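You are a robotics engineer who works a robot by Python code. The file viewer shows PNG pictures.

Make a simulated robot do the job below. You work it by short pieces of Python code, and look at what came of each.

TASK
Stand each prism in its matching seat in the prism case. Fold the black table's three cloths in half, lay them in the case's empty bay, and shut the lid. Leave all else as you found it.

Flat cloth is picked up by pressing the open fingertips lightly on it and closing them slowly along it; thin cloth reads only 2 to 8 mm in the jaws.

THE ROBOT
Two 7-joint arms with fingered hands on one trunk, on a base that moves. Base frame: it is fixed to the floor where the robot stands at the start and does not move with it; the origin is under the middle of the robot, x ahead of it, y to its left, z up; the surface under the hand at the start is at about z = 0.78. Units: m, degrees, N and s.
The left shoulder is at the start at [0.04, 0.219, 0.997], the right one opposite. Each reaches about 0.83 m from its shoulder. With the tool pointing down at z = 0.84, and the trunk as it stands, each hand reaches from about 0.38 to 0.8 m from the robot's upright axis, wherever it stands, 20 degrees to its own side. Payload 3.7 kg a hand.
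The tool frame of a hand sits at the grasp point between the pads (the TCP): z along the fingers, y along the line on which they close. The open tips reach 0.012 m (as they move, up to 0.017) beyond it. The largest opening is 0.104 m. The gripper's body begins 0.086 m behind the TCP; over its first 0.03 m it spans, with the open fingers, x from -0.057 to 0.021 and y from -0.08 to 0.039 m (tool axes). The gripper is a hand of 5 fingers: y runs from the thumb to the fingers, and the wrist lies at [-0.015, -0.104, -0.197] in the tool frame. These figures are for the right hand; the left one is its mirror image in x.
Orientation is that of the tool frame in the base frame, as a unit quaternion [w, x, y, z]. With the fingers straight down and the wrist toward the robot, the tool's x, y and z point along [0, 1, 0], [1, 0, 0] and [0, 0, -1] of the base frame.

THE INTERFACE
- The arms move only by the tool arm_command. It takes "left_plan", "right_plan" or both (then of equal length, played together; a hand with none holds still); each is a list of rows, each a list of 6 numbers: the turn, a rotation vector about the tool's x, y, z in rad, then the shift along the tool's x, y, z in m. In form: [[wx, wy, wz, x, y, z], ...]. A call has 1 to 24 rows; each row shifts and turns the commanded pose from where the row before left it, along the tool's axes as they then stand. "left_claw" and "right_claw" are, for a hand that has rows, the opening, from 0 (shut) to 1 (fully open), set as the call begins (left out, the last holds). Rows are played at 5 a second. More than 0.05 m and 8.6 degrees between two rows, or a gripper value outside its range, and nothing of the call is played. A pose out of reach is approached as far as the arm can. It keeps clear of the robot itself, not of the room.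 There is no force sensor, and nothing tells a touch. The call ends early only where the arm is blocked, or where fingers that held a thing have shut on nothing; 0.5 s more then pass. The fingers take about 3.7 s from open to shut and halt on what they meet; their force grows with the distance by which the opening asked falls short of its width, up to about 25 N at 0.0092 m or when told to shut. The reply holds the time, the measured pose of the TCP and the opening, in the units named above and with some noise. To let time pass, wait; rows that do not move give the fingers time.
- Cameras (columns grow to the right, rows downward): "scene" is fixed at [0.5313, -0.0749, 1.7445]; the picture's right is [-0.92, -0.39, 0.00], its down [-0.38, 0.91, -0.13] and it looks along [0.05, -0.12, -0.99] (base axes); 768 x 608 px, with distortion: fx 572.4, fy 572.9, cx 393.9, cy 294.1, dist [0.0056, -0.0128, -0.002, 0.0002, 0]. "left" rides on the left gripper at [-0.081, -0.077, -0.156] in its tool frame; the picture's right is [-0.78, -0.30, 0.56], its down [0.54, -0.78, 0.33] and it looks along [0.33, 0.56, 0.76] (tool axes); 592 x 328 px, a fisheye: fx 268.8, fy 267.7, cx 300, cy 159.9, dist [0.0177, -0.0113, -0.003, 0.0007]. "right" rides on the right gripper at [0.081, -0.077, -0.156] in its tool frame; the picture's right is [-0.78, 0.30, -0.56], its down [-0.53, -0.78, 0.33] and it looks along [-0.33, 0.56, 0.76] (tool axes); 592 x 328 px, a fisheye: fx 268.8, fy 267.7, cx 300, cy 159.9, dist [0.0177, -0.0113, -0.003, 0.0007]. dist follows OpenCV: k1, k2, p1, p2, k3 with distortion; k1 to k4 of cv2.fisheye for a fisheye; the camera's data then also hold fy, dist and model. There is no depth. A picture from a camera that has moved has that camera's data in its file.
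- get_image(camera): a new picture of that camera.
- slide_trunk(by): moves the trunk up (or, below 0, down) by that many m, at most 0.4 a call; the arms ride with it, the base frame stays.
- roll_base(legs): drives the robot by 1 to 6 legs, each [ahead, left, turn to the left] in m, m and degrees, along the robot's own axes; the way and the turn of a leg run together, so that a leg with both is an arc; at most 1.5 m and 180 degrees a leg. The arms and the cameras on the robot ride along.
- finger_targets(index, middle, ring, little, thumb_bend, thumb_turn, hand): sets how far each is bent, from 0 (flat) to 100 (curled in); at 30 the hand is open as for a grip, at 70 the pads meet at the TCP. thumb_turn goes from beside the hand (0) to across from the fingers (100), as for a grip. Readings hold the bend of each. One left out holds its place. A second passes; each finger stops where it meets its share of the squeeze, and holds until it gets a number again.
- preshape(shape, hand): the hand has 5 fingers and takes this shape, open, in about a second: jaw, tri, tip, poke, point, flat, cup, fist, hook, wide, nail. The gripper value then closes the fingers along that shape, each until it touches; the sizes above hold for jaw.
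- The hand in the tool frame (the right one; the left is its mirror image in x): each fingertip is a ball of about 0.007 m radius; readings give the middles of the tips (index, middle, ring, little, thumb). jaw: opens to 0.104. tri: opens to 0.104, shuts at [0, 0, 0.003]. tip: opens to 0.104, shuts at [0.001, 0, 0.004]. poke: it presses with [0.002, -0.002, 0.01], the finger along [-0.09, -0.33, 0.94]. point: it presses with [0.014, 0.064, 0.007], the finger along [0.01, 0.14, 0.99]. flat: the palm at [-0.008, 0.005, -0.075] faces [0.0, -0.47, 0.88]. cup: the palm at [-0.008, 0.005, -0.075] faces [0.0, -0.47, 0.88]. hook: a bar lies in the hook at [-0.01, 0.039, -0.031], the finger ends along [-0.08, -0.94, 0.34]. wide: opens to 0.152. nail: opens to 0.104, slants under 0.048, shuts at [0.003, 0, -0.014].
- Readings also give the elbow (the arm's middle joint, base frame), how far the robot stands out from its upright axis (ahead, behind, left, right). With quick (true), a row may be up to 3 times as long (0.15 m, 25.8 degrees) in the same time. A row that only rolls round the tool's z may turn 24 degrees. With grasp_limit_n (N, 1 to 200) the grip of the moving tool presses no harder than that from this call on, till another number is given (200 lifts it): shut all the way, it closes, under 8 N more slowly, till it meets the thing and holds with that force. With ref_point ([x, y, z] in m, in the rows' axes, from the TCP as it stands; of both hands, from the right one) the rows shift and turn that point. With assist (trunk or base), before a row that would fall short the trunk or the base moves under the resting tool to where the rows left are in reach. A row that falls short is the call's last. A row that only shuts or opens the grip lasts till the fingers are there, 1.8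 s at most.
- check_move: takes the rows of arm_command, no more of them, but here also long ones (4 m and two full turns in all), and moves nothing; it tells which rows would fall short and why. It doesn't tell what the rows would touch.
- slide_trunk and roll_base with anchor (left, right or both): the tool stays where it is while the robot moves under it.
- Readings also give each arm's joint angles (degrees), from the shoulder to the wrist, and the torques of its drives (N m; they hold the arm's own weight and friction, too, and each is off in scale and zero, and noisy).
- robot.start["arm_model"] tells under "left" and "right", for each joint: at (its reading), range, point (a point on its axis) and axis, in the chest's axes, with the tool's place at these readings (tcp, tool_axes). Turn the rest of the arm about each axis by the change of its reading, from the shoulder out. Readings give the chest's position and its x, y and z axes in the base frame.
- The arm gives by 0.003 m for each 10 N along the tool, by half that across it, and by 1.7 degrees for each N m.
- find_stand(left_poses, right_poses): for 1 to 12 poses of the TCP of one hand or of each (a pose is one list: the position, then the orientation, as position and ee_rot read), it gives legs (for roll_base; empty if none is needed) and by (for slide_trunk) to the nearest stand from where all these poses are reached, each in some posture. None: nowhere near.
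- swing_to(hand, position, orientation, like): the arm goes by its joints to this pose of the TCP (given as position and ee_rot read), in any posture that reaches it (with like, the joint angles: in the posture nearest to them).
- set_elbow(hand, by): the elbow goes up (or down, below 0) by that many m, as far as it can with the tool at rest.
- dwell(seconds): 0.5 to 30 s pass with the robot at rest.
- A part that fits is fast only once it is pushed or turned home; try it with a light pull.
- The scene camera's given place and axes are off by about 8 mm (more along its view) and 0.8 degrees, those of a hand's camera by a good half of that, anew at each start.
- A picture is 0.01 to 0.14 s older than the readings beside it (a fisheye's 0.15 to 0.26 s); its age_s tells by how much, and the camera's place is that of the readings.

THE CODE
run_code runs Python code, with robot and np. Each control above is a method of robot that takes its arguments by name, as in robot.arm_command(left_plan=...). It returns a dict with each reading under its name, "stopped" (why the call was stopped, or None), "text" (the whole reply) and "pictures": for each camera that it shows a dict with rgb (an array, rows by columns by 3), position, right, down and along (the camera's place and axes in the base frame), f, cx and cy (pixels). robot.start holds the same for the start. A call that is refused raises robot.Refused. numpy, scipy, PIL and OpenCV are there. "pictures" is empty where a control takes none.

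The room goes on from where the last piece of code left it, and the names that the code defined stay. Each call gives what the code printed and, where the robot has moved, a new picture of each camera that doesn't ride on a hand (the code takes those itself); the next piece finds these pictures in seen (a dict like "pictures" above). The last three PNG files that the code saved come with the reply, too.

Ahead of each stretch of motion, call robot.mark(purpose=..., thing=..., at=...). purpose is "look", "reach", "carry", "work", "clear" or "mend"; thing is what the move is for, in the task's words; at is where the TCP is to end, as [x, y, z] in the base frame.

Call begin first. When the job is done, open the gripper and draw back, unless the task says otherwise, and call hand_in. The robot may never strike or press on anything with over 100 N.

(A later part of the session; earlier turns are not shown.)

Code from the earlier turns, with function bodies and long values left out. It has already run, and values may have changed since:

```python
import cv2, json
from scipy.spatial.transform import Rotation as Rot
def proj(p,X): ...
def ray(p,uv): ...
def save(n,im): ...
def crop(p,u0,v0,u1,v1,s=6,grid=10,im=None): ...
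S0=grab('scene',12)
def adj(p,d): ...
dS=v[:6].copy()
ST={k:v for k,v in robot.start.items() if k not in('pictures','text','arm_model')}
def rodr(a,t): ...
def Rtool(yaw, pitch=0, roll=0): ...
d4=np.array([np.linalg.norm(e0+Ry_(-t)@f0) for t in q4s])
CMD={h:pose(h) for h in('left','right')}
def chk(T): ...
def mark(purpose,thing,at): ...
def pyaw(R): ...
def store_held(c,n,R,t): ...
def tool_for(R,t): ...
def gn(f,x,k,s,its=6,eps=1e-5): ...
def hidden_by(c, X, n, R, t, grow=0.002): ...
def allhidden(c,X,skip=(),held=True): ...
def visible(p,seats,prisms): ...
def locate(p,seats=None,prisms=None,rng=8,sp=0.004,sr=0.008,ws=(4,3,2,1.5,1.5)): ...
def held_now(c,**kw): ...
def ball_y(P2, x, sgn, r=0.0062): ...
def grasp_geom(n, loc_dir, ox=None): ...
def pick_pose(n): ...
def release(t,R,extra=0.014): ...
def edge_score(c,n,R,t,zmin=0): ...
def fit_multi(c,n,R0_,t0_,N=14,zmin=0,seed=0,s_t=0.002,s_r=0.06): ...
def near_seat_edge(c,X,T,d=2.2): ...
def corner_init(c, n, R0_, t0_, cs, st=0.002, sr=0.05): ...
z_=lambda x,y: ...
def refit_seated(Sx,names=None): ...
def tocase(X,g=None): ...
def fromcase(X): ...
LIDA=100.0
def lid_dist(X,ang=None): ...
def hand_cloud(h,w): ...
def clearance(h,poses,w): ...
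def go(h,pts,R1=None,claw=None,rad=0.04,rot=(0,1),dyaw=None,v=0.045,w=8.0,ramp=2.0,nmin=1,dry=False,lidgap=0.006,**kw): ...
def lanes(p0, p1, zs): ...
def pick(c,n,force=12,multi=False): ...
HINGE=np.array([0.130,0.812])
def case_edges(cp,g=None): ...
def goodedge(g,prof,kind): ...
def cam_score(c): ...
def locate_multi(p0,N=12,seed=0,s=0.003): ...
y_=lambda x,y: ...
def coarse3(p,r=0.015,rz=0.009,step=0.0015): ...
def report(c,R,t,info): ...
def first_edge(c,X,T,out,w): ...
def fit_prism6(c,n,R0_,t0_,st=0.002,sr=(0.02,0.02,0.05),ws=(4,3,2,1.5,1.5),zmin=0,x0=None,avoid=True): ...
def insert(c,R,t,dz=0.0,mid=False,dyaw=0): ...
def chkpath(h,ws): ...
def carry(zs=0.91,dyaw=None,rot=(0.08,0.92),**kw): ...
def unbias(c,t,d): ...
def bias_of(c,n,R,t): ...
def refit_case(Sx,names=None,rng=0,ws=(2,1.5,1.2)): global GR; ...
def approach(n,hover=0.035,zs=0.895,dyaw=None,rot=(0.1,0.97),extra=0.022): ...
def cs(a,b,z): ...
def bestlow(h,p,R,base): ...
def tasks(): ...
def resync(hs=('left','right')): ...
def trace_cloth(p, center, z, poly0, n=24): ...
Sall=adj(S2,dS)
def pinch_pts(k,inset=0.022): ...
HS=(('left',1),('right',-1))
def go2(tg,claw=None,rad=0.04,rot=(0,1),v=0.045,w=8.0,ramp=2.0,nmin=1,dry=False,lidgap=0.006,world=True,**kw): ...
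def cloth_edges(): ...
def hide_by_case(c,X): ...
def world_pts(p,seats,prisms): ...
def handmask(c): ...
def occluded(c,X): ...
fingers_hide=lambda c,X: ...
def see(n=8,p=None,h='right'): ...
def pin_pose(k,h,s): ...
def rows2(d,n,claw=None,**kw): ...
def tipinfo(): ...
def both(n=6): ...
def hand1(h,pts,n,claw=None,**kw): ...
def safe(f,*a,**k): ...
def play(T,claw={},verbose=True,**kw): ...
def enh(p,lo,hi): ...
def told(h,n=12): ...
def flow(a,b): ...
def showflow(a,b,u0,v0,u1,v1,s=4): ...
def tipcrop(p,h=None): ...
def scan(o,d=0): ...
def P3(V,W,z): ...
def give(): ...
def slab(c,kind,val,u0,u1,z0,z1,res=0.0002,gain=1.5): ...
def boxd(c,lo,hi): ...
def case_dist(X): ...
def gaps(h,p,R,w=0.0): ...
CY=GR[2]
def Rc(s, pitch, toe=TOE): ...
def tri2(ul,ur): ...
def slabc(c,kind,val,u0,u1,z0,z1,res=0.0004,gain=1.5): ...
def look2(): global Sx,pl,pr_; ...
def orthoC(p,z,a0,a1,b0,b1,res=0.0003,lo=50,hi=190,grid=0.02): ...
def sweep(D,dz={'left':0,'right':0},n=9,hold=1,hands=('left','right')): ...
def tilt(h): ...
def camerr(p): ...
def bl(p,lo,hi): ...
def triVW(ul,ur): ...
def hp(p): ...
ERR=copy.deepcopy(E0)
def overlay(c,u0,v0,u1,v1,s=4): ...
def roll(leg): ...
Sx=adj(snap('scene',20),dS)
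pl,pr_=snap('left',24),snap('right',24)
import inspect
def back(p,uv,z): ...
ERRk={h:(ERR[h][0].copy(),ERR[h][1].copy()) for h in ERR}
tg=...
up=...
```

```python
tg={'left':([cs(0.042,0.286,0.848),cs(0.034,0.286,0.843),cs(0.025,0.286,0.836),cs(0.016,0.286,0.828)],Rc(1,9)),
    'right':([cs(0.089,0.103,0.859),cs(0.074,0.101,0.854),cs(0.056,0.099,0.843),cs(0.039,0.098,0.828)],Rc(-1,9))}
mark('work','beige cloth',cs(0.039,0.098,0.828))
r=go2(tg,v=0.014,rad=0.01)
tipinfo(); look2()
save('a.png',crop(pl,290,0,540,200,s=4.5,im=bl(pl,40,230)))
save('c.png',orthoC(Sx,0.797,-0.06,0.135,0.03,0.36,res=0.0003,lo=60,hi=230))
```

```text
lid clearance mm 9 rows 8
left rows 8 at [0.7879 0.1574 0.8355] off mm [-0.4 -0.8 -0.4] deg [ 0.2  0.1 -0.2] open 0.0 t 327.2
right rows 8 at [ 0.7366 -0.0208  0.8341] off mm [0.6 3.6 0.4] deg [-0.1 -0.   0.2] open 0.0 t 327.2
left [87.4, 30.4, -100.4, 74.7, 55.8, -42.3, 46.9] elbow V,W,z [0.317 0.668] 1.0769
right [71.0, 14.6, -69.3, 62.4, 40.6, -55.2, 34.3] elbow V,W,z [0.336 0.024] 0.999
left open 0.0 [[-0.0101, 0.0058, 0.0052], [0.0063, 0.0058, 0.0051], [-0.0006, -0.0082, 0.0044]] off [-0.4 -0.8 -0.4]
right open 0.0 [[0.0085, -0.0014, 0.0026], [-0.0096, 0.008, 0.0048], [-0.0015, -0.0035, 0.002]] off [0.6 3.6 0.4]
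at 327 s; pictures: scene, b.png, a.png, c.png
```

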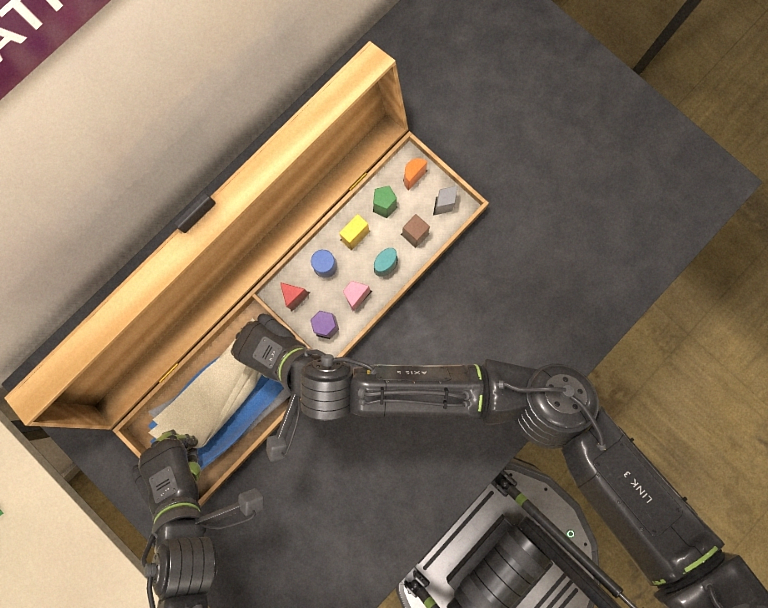

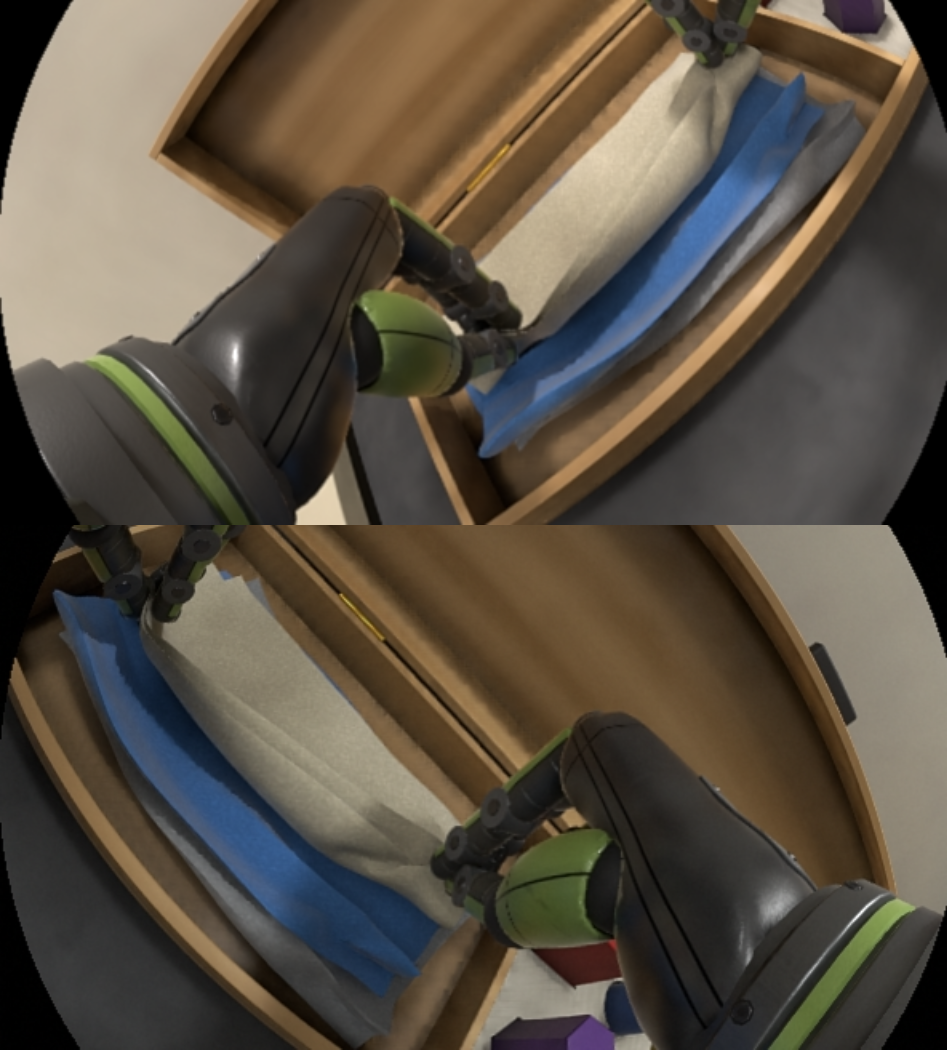

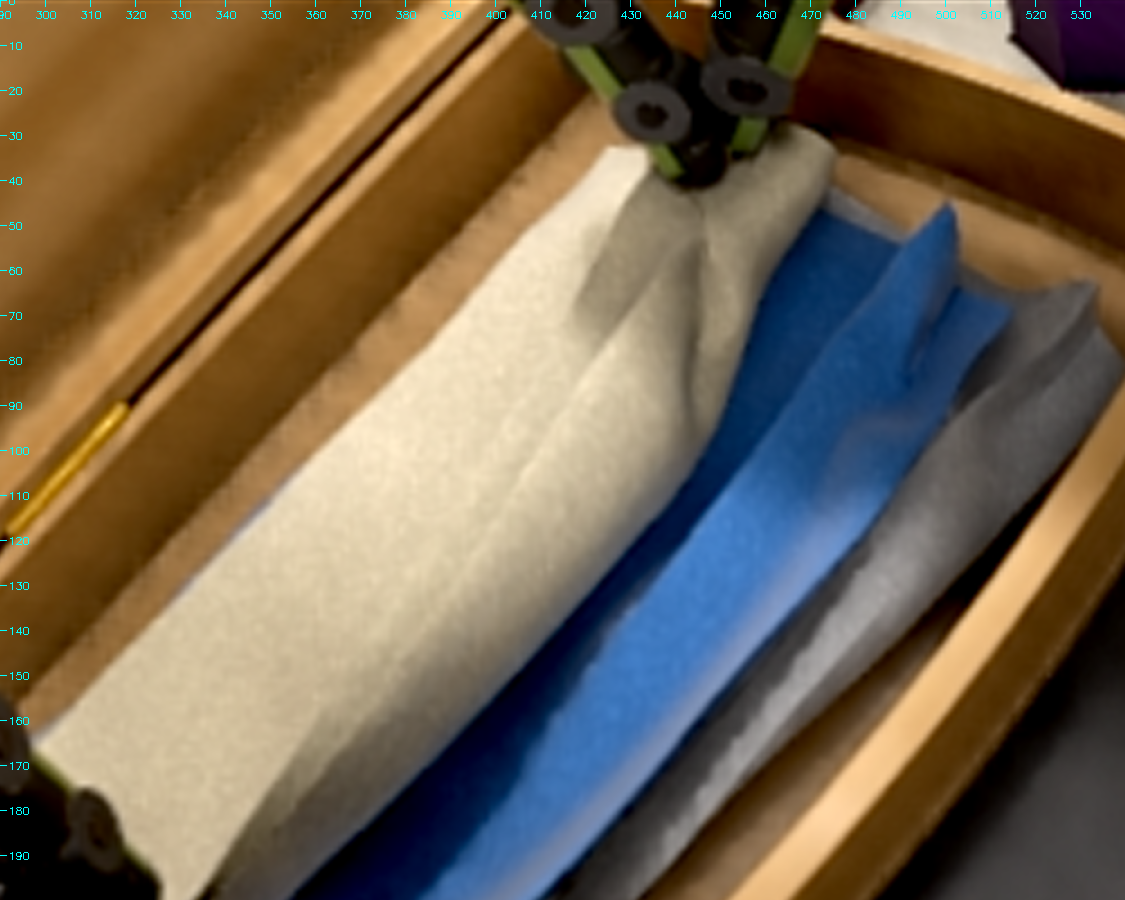

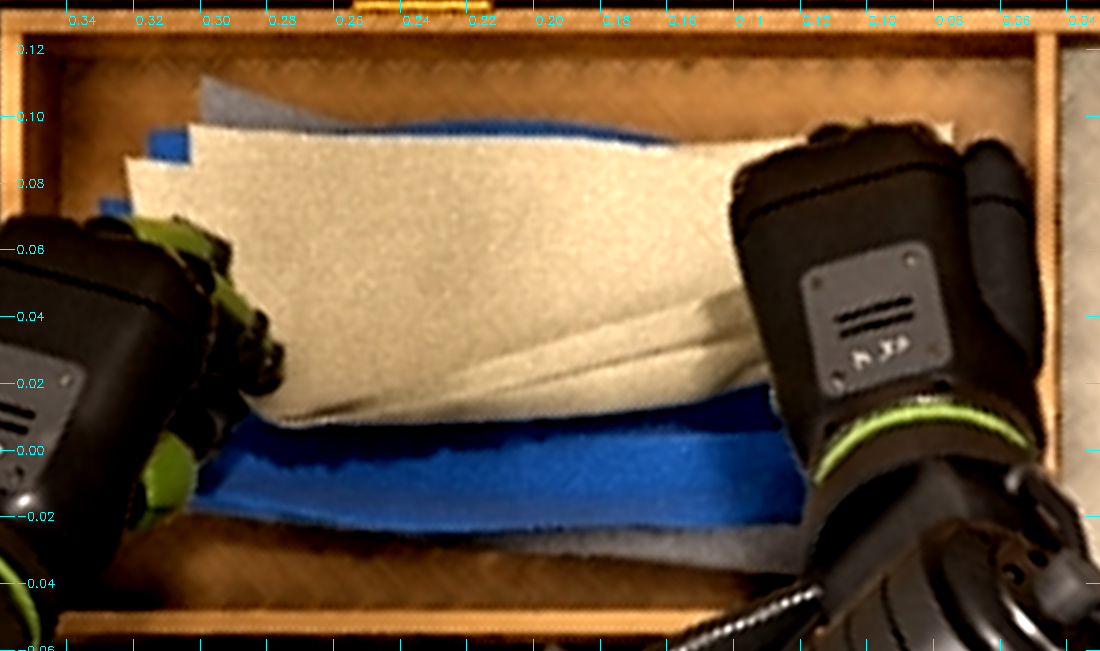

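```python
mark('clear','beige cloth',cs(0.039,0.098,0.828))
T={h:[CMD[h]]*4 for h,s in HS}
r=play(T,{h:0.24 for h,s in HS},grasp_limit_n=20)
tipinfo(); look2()
save('a.png',crop(pl,290,0,540,200,s=4.5,im=bl(pl,40,230)))
save('c.png',crop(pr_,20,0,220,170,s=5,im=bl(pr_,30,190)))
```

```text
left rows 4 at [0.7879 0.1573 0.8357] off mm [-0.4 -0.9 -0.2] deg [ 0.2  0.1 -0.2] open 0.025 t 329.0
right rows 4 at [ 0.7365 -0.0212  0.8342] off mm [0.5 3.2 0.5] deg [0.  0.1 0.2] open 0.0231 t 329.0
left open 0.025 [[-0.0083, 0.0201, 0.004], [0.0088, 0.0196, 0.0039], [0.0, -0.0213, 0.0028]] off [-0.4 -0.9 -0.2]
right open 0.0231 [[0.009, 0.0189, 0.0042], [-0.009, 0.0198, 0.0044], [0.0004, -0.0214, 0.0037]] off [0.5 3.2 0.5]
at 329 s; pictures: scene, b.png, a.png, c.png
```

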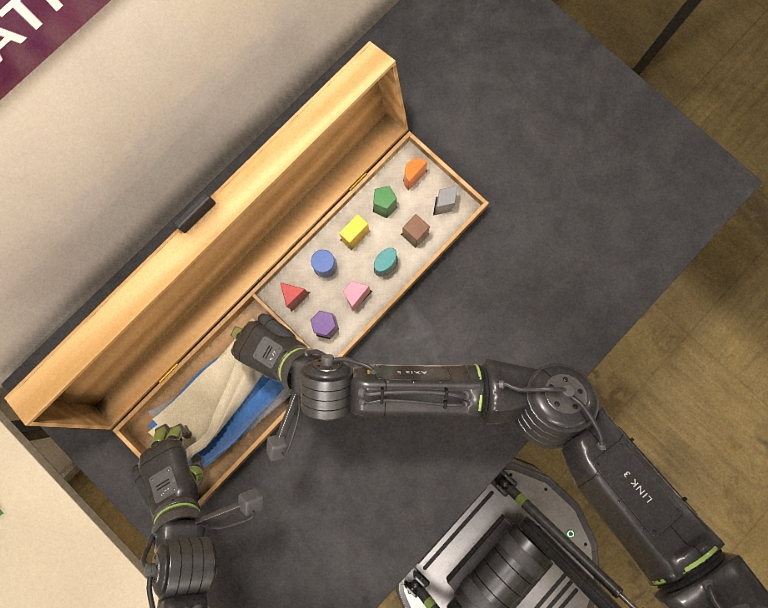

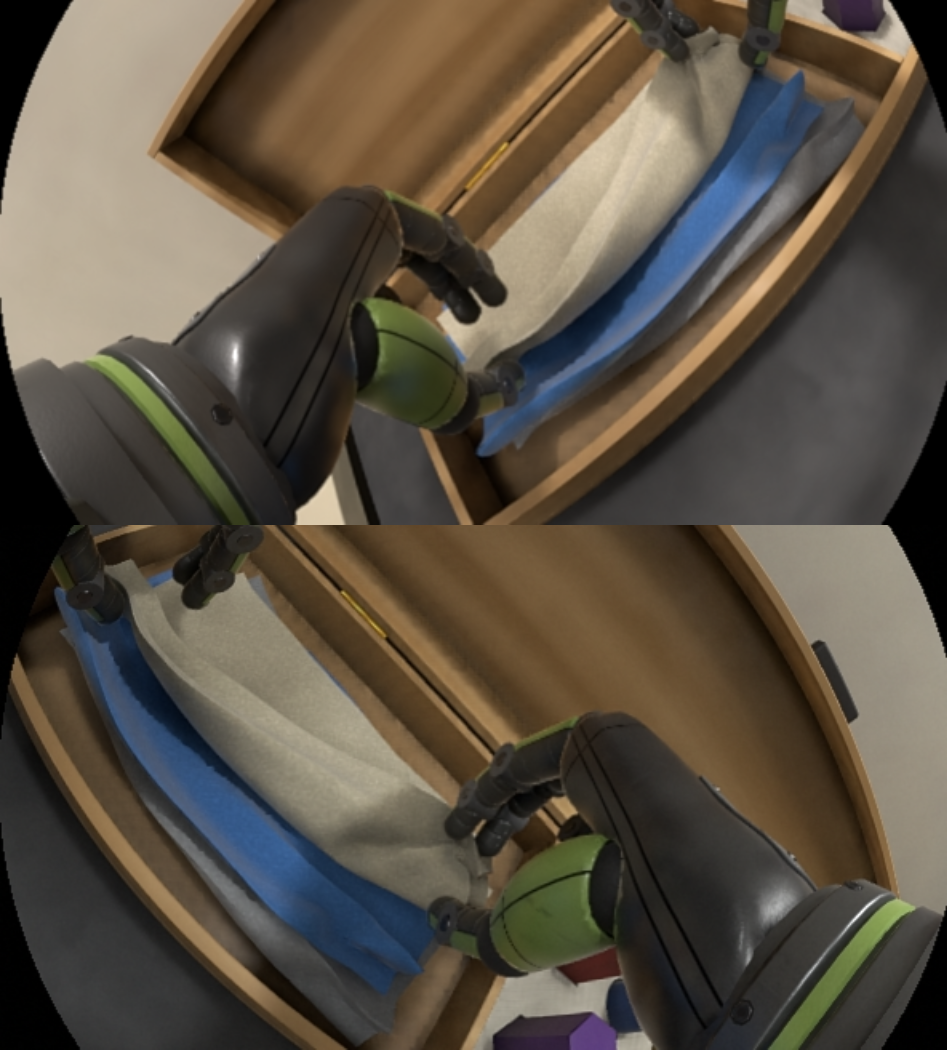

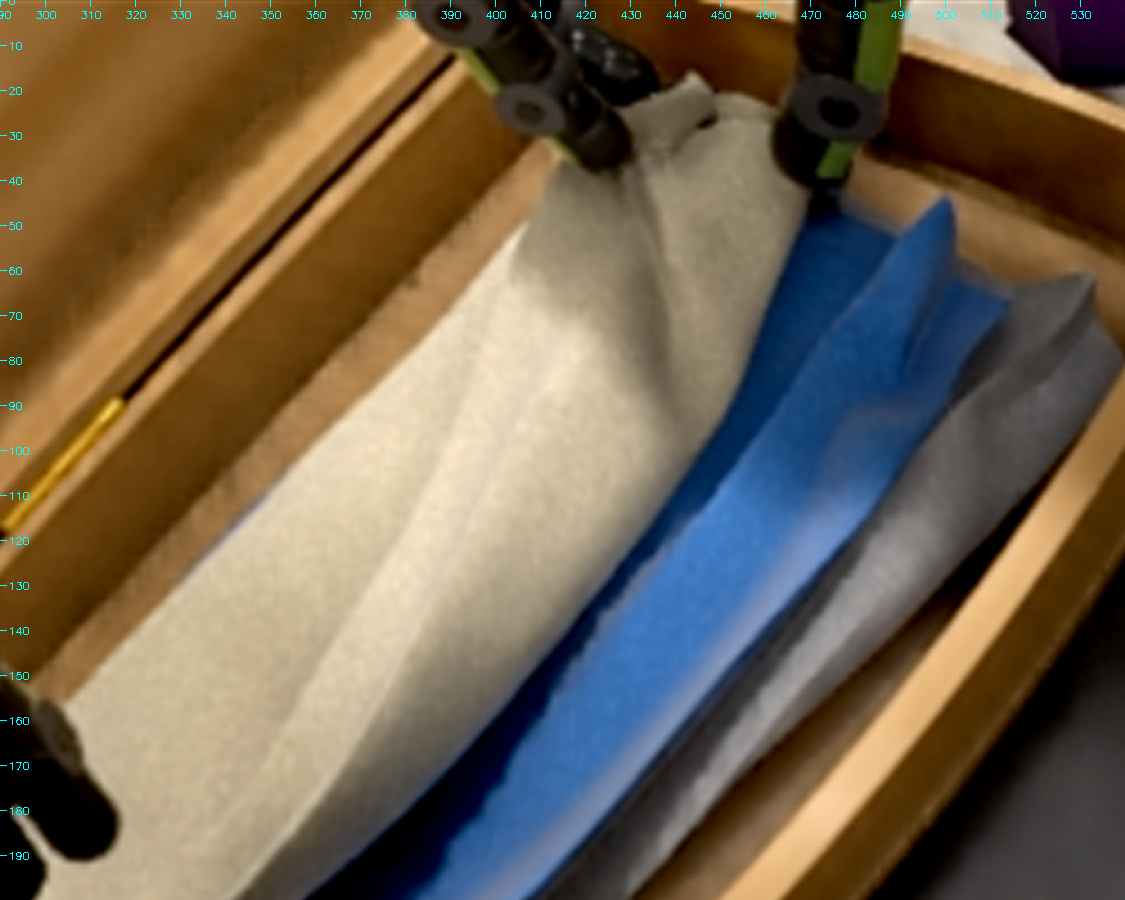

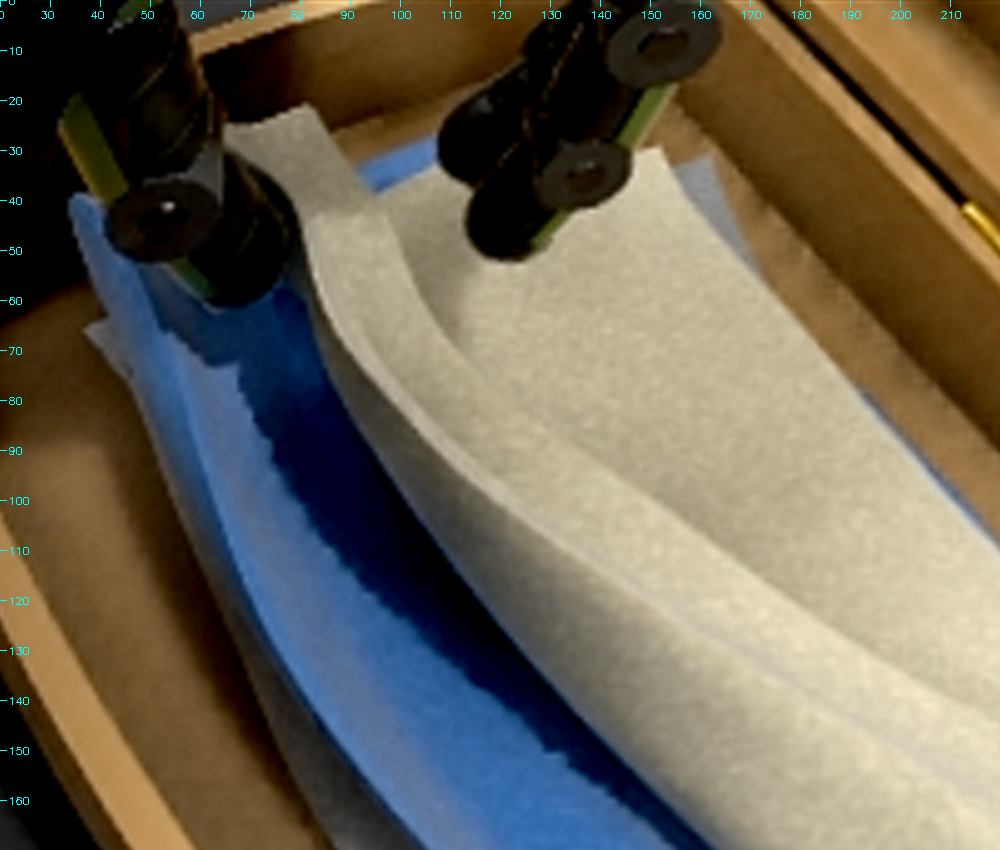

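```python
tg={'left':([cs(0.002,0.286,0.826),cs(-0.018,0.286,0.841),cs(-0.048,0.286,0.885)],Rc(1,0)),
    'right':([cs(0.016,0.098,0.826),cs(-0.004,0.098,0.842),cs(-0.040,0.098,0.888)],Rc(-1,0))}
T=go2(tg,dry=True,v=0.02,rad=0.02)
for h,s in HS:
    print(h,[ (gaps(h,p+ERR[h][0],R,0.025)['front'],gaps(h,p+ERR[h][0],R,0.025)['prisms']) for p,R in T[h]])
mark('clear','beige cloth',cs(-0.040,0.098,0.888))
r=go2(tg,v=0.02,rad=0.02)
look2()
save('a.png',crop(pl,250,0,540,220,s=4,im=bl(pl,40,230)))
save('c.png',orthoC(Sx,0.797,-0.06,0.135,0.03,0.36,res=0.0003,lo=60,hi=230))
```

```text
lid clearance mm 45 rows 8
every row is in reach
left [(33, 227), (26, 227), (20, 228), (25, 229), (37, 231), (50, 233), (60, 236), (63, 236)]
right [(47, 33), (39, 33), (33, 35), (31, 42), (39, 51), (51, 62), (62, 70), (66, 73)]
lid clearance mm 45 rows 8
left rows 8 at [0.7285 0.1805 0.8933] off mm [-0.5 -1.7  0.4] deg [ 0.1 -0.1 -0.3] open 0.025 t 331.0
right rows 8 at [0.6628 0.0082 0.8947] off mm [0.1 3.  1. ] deg [-0.3 -0.   0.1] open 0.0231 t 331.0
left [95.7, 36.1, -98.8, 87.3, 68.8, -55.8, 44.6] elbow V,W,z [0.301 0.694] 1.116
right [75.2, 21.1, -66.9, 81.5, 49.5, -75.1, 39.7] elbow V,W,z [ 0.333 -0.011] 1.023
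at 331 s; pictures: scene, b.png, a.png, c.png
```

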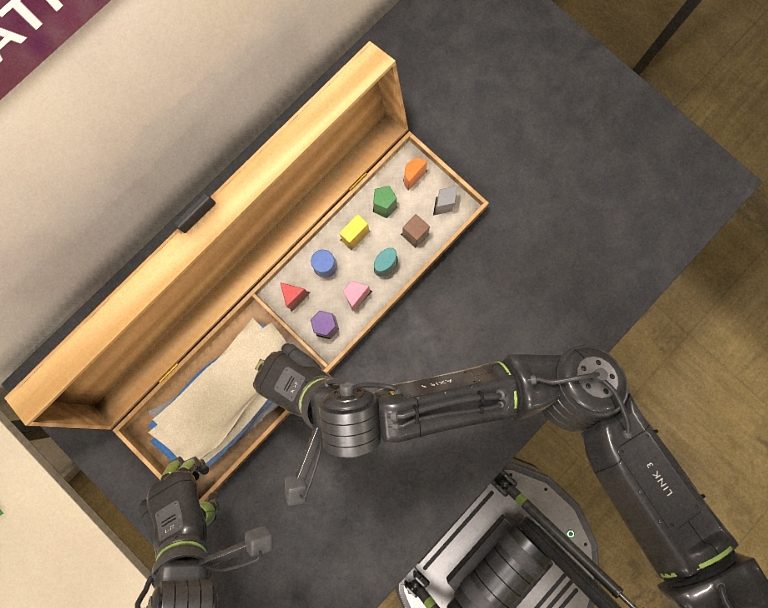

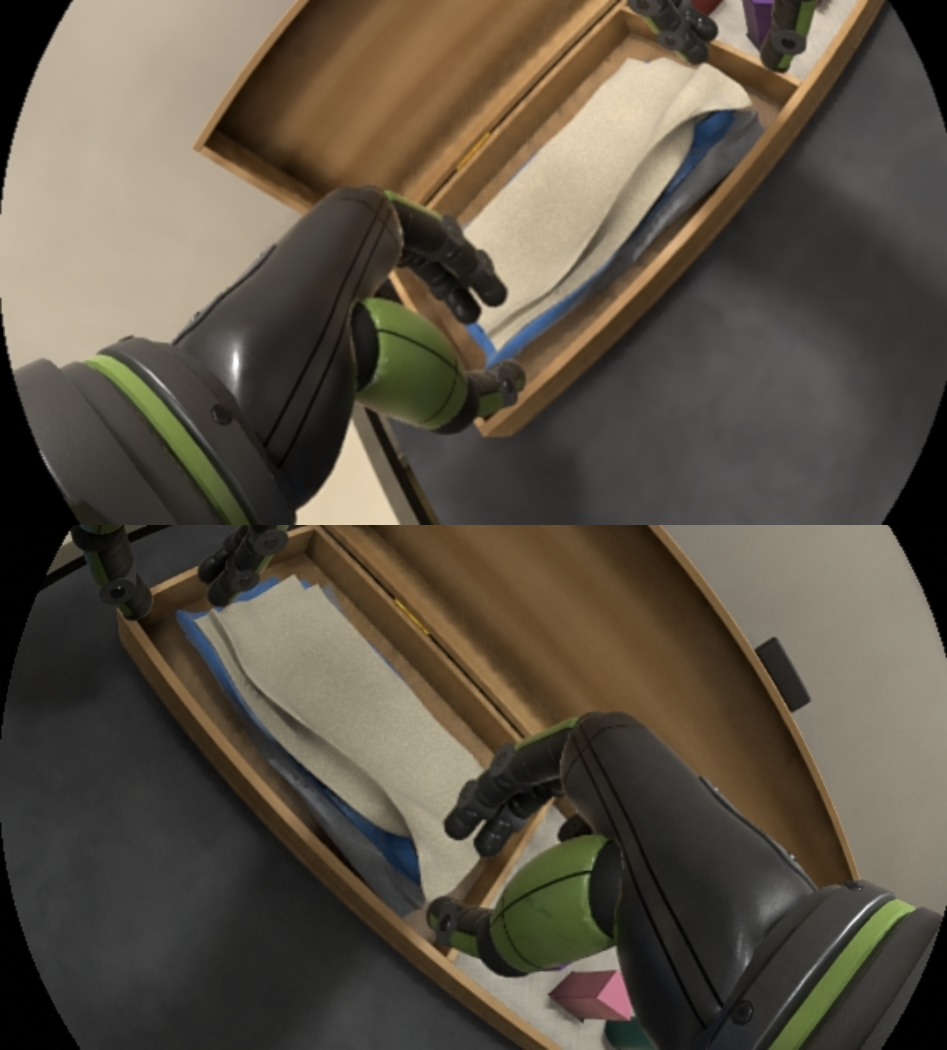

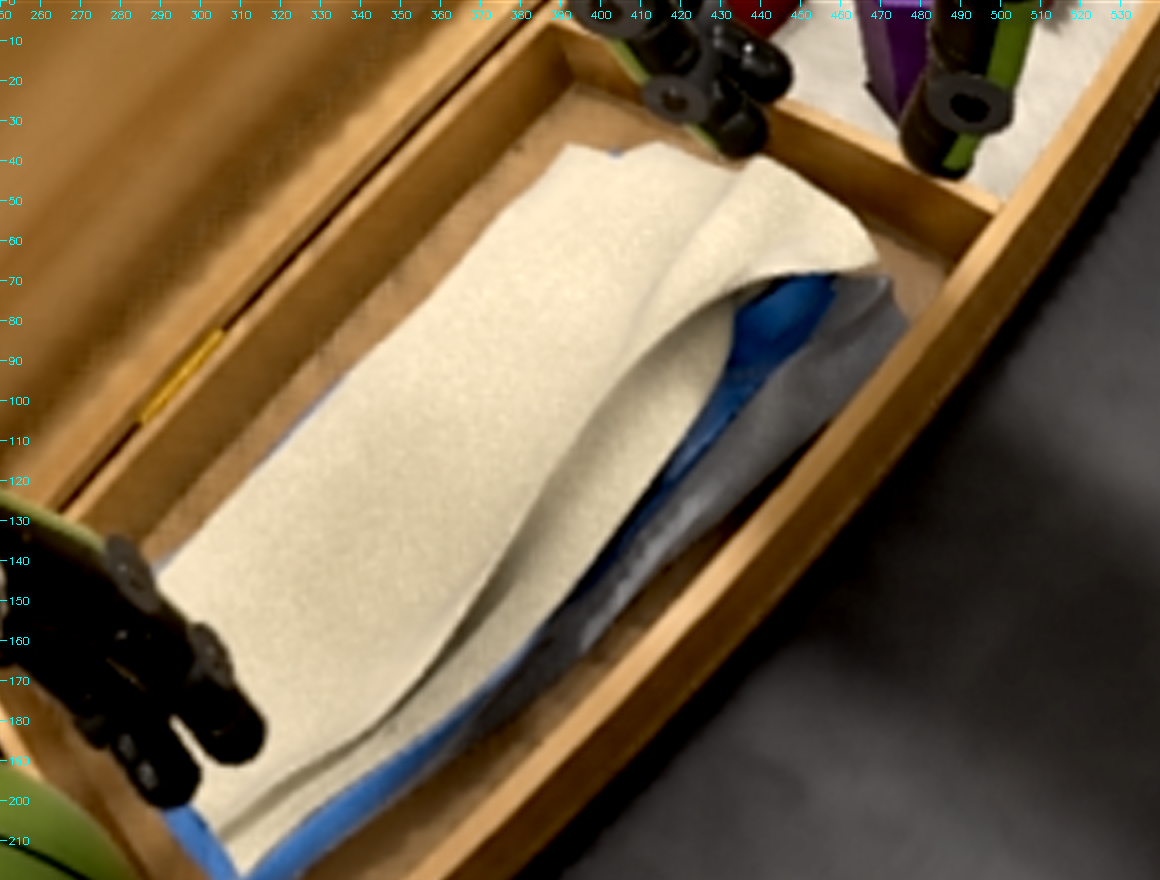

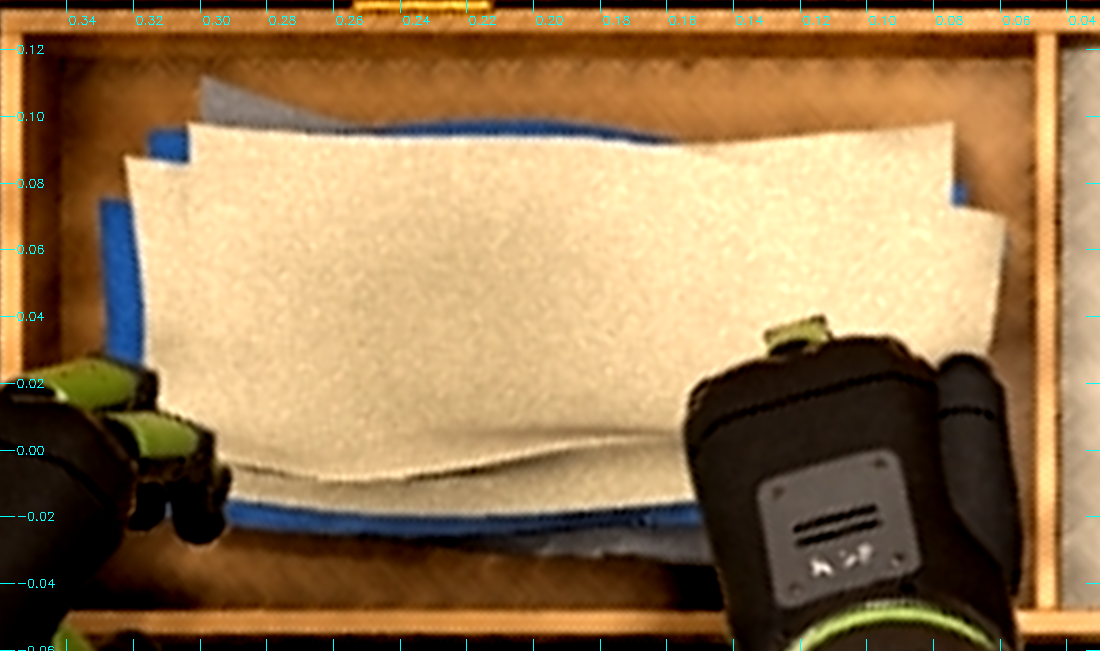

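```python
ERRk={h:(ERR[h][0].copy(),ERR[h][1].copy()) for h in ERR}
cl=see(p=pl,h='left'); cr=see(p=pr_,h='right')
print({k:v for k,v in ST.items() if 'fingertips' in k or 'stand' in k or 'base' in k or 'chest' in k or 'out' in k})
save('a.png',crop(Sx,160,175,240,255,s=12,im=bl(Sx,10,230)))
save('c.png',crop(pr_,440,40,540,150,s=9,im=bl(pr_,10,170)))
```

```text
left scores [0.7  0.64 0.64 0.64 0.64] (233, 242, 310, 0.21)
err mm [-2.6 -0.3 -7.9] deg [-0.25  0.59 -0.31]
right scores [0.77 0.68 0.68 0.67 0.65] (288, 297, 331, 0.23)
err mm [ 1.6 -1.1 -6.4] deg [-0.02  0.09 -0.72]
{'left_fingertips': [[-0.0083, 0.0201, 0.004], [0.0088, 0.0196, 0.0039], [0.0242, -0.007, -0.0554], [0.0353, -0.0079, -0.0617], [0.0, -0.0213, 0.0028]], 'right_fingertips': [[0.009, 0.0189, 0.0042], [-0.009, 0.0198, 0.0044], [-0.0253, -0.0072, -0.055], [-0.0372, -0.008, -0.0613], [0.0004, -0.0214, 0.0037]], 'stands out': [0.68, 0.38, 0.46, 0.4], 'chest position': [0.1148, 0.2798, 1.0924], 'chest axes': [[0.928, -0.3725, -0.0029], [0.3725, 0.928, -0.0005], [0.0029, -0.0006, 1.0]], "right joints allow a turn about the tool's z of": [100.0, -80.0], "left joints allow a turn about the tool's z of": [90.0, -120.0]}
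at 331 s; pictures: a.png, c.png
```

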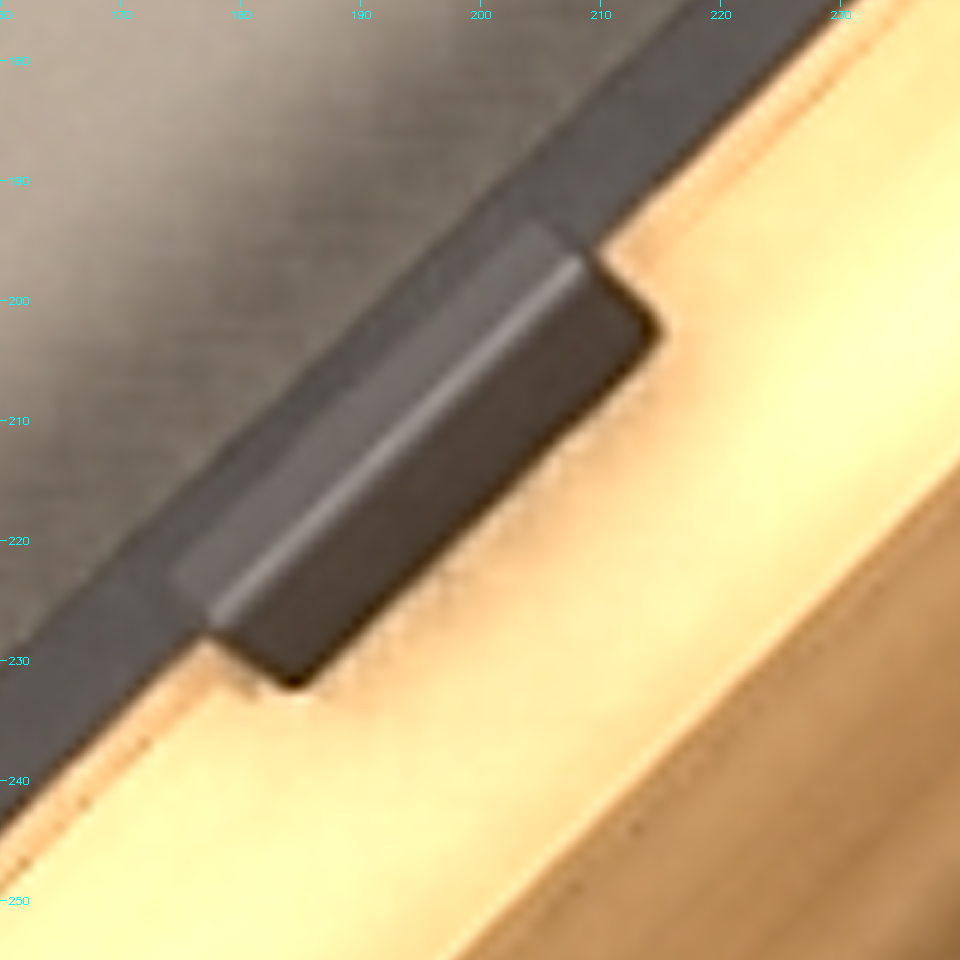

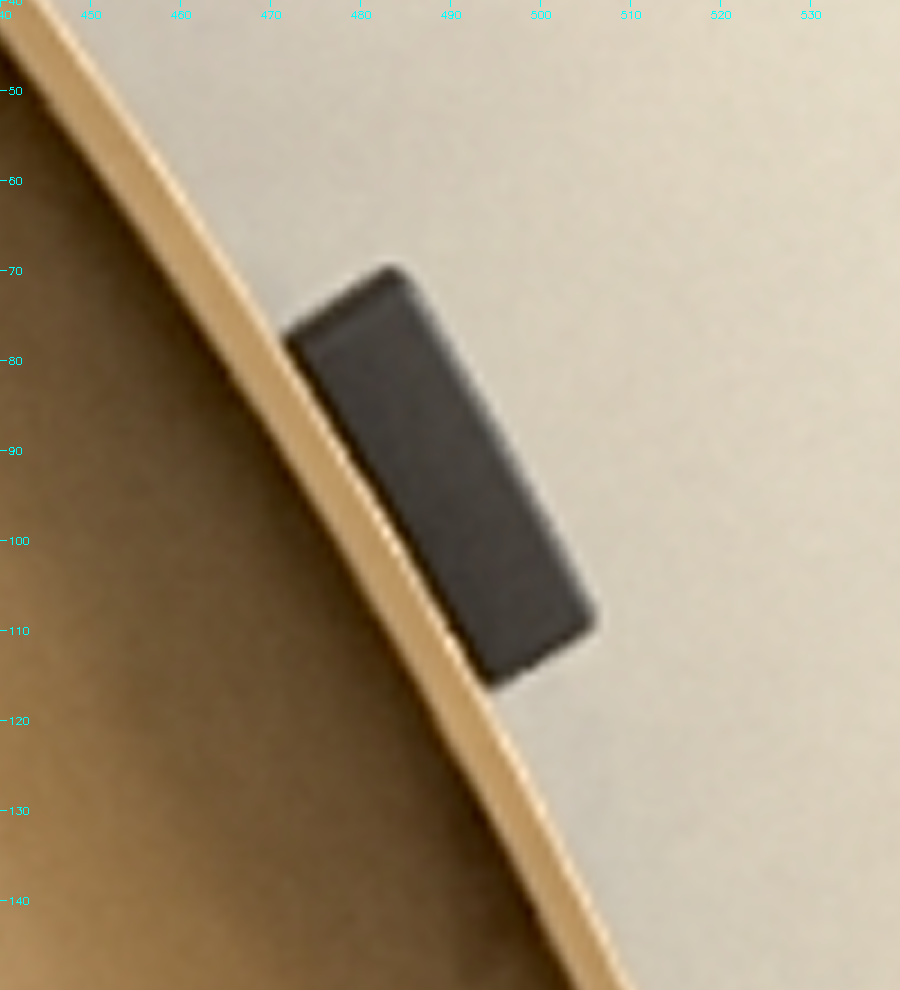

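```python
def rayw(p,uv):
    d=ray(p,*uv) if len(inspect.signature(ray).parameters)>2 else ray(p,uv); return np.ravel(d)
def triP(p1,u1,p2,u2):
    o1,o2=p1['position'],p2['position']; d1,d2=rayw(p1,u1),rayw(p2,u2)
    t=np.linalg.lstsq(np.c_[d1,-d2],o2-o1,rcond=None)[0]; a,b=o1+t[0]*d1,o2+t[1]*d2; return (a+b)/2,round(np.linalg.norm(a-b)*1e3,1)
def tolid(X,ang=None):
    ang=np.radians(LIDA if ang is None else ang); c=tocase(np.atleast_2d(X)); d=c[:,[0,2]]-HINGE
    e1=np.array([-np.cos(ang),np.sin(ang)]); e2=np.array([np.sin(ang),np.cos(ang)]); return np.c_[d@e1,d@e2,c[:,1]]
def fromlid(q,ang=None):
    ang=np.radians(LIDA if ang is None else ang); q=np.atleast_2d(q)
    e1=np.array([-np.cos(ang),np.sin(ang)]); e2=np.array([np.sin(ang),np.cos(ang)]); az=HINGE+q[:,:1]*e1+q[:,1:2]*e2
    return fromcase(np.c_[az[:,0],q[:,2],az[:,1]])
def on_e1(p,uv,e1v):
    o=p['position']; d=rayw(p,uv); q0=tolid(o)[0]; q1=tolid(o+d)[0]; t=(e1v-q0[0])/(q1[0]-q0[0]); return np.round(q0+t*(q1-q0),4)
for nm,us,ur in(('top front left',(177.5,227),(485.5,70.5)),('top front right',(208.8,196.2),(506.5,109))):
    X,e=triP(Sx,us,cr,ur); print(nm,np.round(tocase(X),4),np.round(tolid(X)[0],4),e)
for nm,u in(('base front left',(184.5,232.8)),('base front right',(215.3,202.5)),('lid back edge',(222,184.2)),('lid back edge',(165,239.3)),('lid front edge',(225,228.7))):
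    print(nm,on_e1(Sx,u,0.185))
for e1v in(0.205,0.21,0.215): print(e1v,[on_e1(Sx,u,e1v) for u in((174,223),(177.5,227),(204.8,193.2),(208.8,196.2))])
im=crop(cr,440,40,540,150,s=9,im=bl(pr_,10,170))
for e1v,e2v in((0.185,0),(0.1784,0)):
    uv=proj(cr,fromlid(np.c_[np.full(30,e1v),np.full(30,e2v),np.linspace(-0.1,0.12,30)]))
    for u,v in uv: cv2.circle(im,(int((u-440)*9),int((v-40)*9)),2,(255,0,0),-1)
save('c.png',im)
```

```text
top front left [0.2032 0.037  1.0095] [0.2073 0.0378 0.037 ] 1.9
top front right [ 0.2034 -0.0212  1.0093] [ 0.2071  0.0381 -0.0212] 1.0
base front left [0.185  0.0386 0.0369]
base front right [ 0.185   0.0388 -0.0215]
lid back edge [ 0.185   0.0519 -0.0459]
lid back edge [0.185  0.0526 0.0617]
lid front edge [ 0.185  -0.0004 -0.0052]
0.205 [array([0.205 , 0.047 , 0.0359]), array([0.205 , 0.0389, 0.0363]), array([ 0.205 ,  0.0467, -0.0208]), array([ 0.205 ,  0.0392, -0.0216])]
0.21 [array([0.21  , 0.0435, 0.0354]), array([0.21  , 0.0355, 0.0359]), array([ 0.21  ,  0.0432, -0.0208]), array([ 0.21  ,  0.0357, -0.0216])]
0.215 [array([0.215, 0.04 , 0.035]), array([0.215 , 0.032 , 0.0354]), array([ 0.215 ,  0.0397, -0.0208]), array([ 0.215 ,  0.0323, -0.0216])]
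at 331 s; pictures: c.png
```

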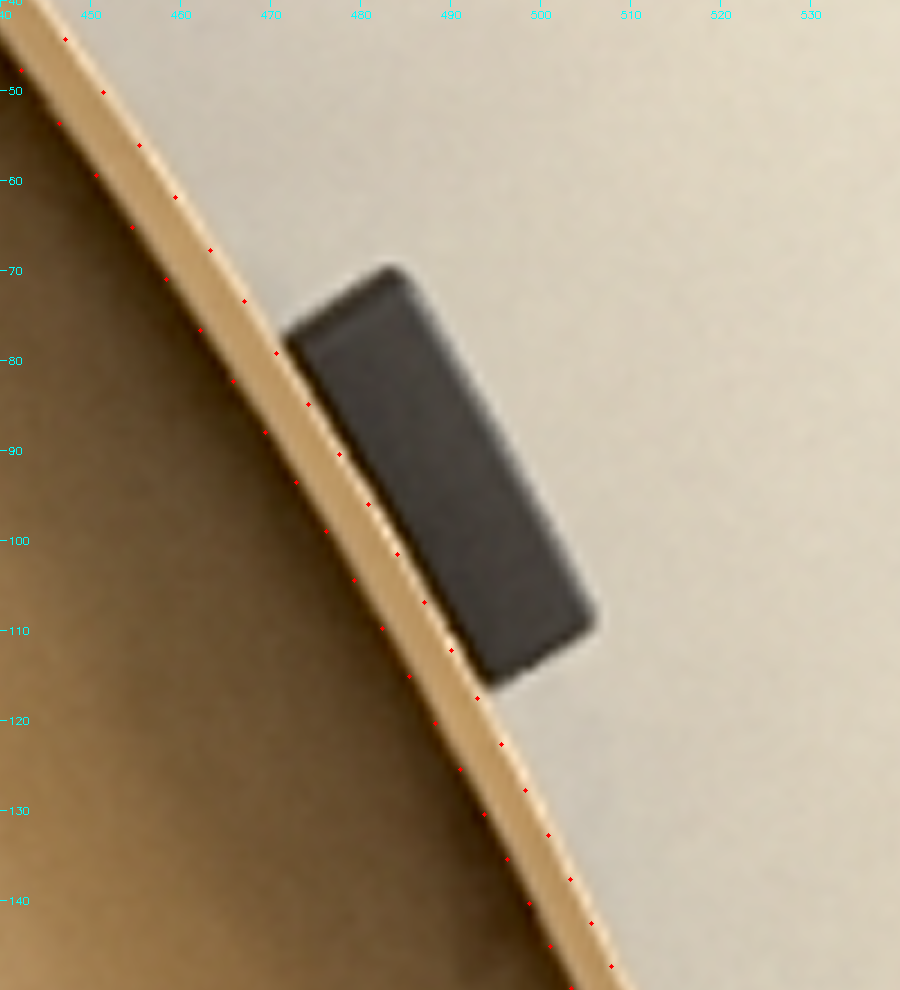

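```python
save('a.png',np.hstack([cv2.resize(p['rgb'][300:,430:],None,fx=2,fy=2) for p in (S0,Sall)]))
print({k:v for k,v in robot.start.items() if k in('stands out','chest position','chest axes')})
print(robot.start['arm_model']['right'])
print([k for k in ST])
```

```text
{'stands out': [0.59, 0.42, 0.44, 0.51], 'chest position': [0.001, -0.0005, 0.9966], 'chest axes': [[1.0, 0.0, -0.0009], [0.0, 1.0, 0.0005], [0.0009, -0.0005, 1.0]]}
{'at': [-4.9, 136.48, 38.03, 99.34, 121.59, -73.09, 35.51], 'range': [[-66.0, 170.0], [-23.0, 147.0], [-147.0, 147.0], [2.0, 144.0], [-164.0, 164.0], [-115.0, 115.0], [-172.0, 172.0]], 'point': [[0.0391, -0.1501, 0.0007], [0.0391, -0.2186, 0.0007], [0.0449, -0.2841, 0.0695], [0.075, -0.4279, 0.2372], [0.1538, -0.3883, 0.2745], [0.3131, -0.2782, 0.321], [0.346, -0.2783, 0.277]], 'axis': [[0.0, -1.0, 0.0005], [-0.9964, 0.0, 0.0845], [0.0613, -0.6882, 0.723], [-0.568, 0.5716, 0.5922], [0.7999, 0.5527, 0.2337], [0.4625, -0.816, 0.3467], [0.5985, -0.0011, -0.8011]], 'slides': [False, False, False, False, False, False, False], 'tcp': [0.4167, -0.2634, 0.1234], 'tool_axes': [[0.0035, 1.0, 0.0012], [1.0, -0.0035, -0.0041], [-0.0041, 0.0012, -1.0]], 'ax': array([[ 0.    , -1.    ,  0.0005],
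       [-0.9964,  0.    ,  0.0845],
       [ 0.0613, -0.6882,  0.723 ],
       [-0.568 ,  0.5716,  0.5922],
       [ 0.7999,  0.5527,  0.2337],
       [ 0.4625, -0.816 ,  0.3467],
       [ 0.5985, -0.0011, -0.8011]]), 'pt': array([[ 0.0391, -0.1501,  0.0007],
       [ 0.0391, -0.2186,  0.0007],
       [ 0.0449, -0.2841,  0.0695],
       [ 0.075 , -0.4279,  0.2372],
       [ 0.1538, -0.3883,  0.2745],
       [ 0.3131, -0.2782,  0.321 ],
       [ 0.346 , -0.2783,  0.277 ]]), 'rg': array([[ -66.,  170.],
       [ -23.,  147.],
       [-147.,  147.],
       [   2.,  144.],
       [-164.,  164.],
       [-115.,  115.],
       [-172.,  172.]]), 'R0': array([[ 0.0035,  1.    , -0.0041],
       [ 1.    , -0.0035,  0.0012],
       [ 0.0012, -0.0041, -1.    ]])}
['stopped', 'time_s', 'left_position', 'left_ee_rot', 'left_opening', 'left_shape', 'left_bend', 'left_fingertips', 'left_joint angles', 'left_joint torques', 'left_elbow', 'right_position', 'right_ee_rot', 'right_opening', 'right_shape', 'right_bend', 'right_fingertips', 'right_joint angles', 'right_joint torques', 'right_elbow', 'trunk travel left (down, up)', 'robot x, y, heading', 'stands out', 'chest position', 'chest axes', "right joints allow a turn about the tool's z of", "left joints allow a turn about the tool's z of", 'stopped in row 12 (left hand)', 'stopped in row 6 (left hand)']
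at 331 s; pictures: a.png
```

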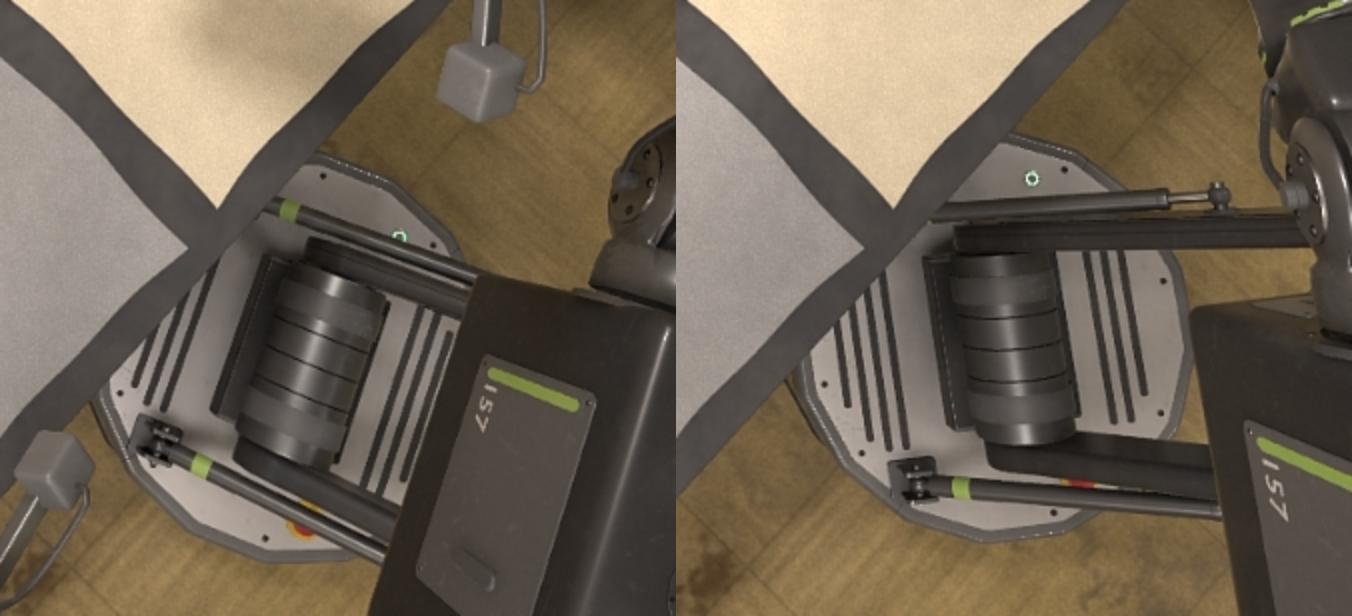

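```python
Sc=adj(S0,dS)
for nm,u in(('bottom right',(671.5,437.5)),('top right',(765,460)),('bottom left-ish',(616,605))):
    d=rayw(Sc,u); o=Sc['position']; print(nm,[np.round(o+d*(z-o[2])/d[2],3).tolist() for z in(0.7,0.8,0.9,1.0,1.05)])
def lidpose(th,pitch,e1=0.199,e2=0.042,b=0.008,toe=0):
    return fromlid([e1,e2,b],th)[0],Rtool(CY,pitch)@rodr([0,0,1],np.radians(toe))
def quat(R): 
    q=Rot.from_matrix(R).as_quat(); return [q[3],q[0],q[1],q[2]]
P_=[lidpose(100,12,e1=0.24),lidpose(100,12),lidpose(70,25),lidpose(35,45),lidpose(0,60)]
print(robot.find_stand(right_poses=[list(map(float,list(p)+quat(R))) for p,R in P_])['text'])
print(d4[0],d4[-1],ST['robot x, y, heading'],ST['trunk travel left (down, up)'])
```

```text
bottom right [[0.025, -0.145, 0.7], [0.073, -0.138, 0.8], [0.121, -0.131, 0.9], [0.17, -0.124, 1.0], [0.194, -0.121, 1.05]]
top right [[-0.143, -0.168, 0.7], [-0.079, -0.159, 0.8], [-0.014, -0.15, 0.9], [0.05, -0.141, 1.0], [0.082, -0.136, 1.05]]
bottom left-ish [[0.027, 0.159, 0.7], [0.075, 0.137, 0.8], [0.123, 0.115, 0.9], [0.171, 0.093, 1.0], [0.195, 0.082, 1.05]]
legs: [[0.225, -0.075, 0.0]]
by: 0.1
0.6113346016096156 0.2281065074075963 [0.108, 0.2829, -21.7] [-0.331, 0.141]
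at 331 s; pictures: scene
```

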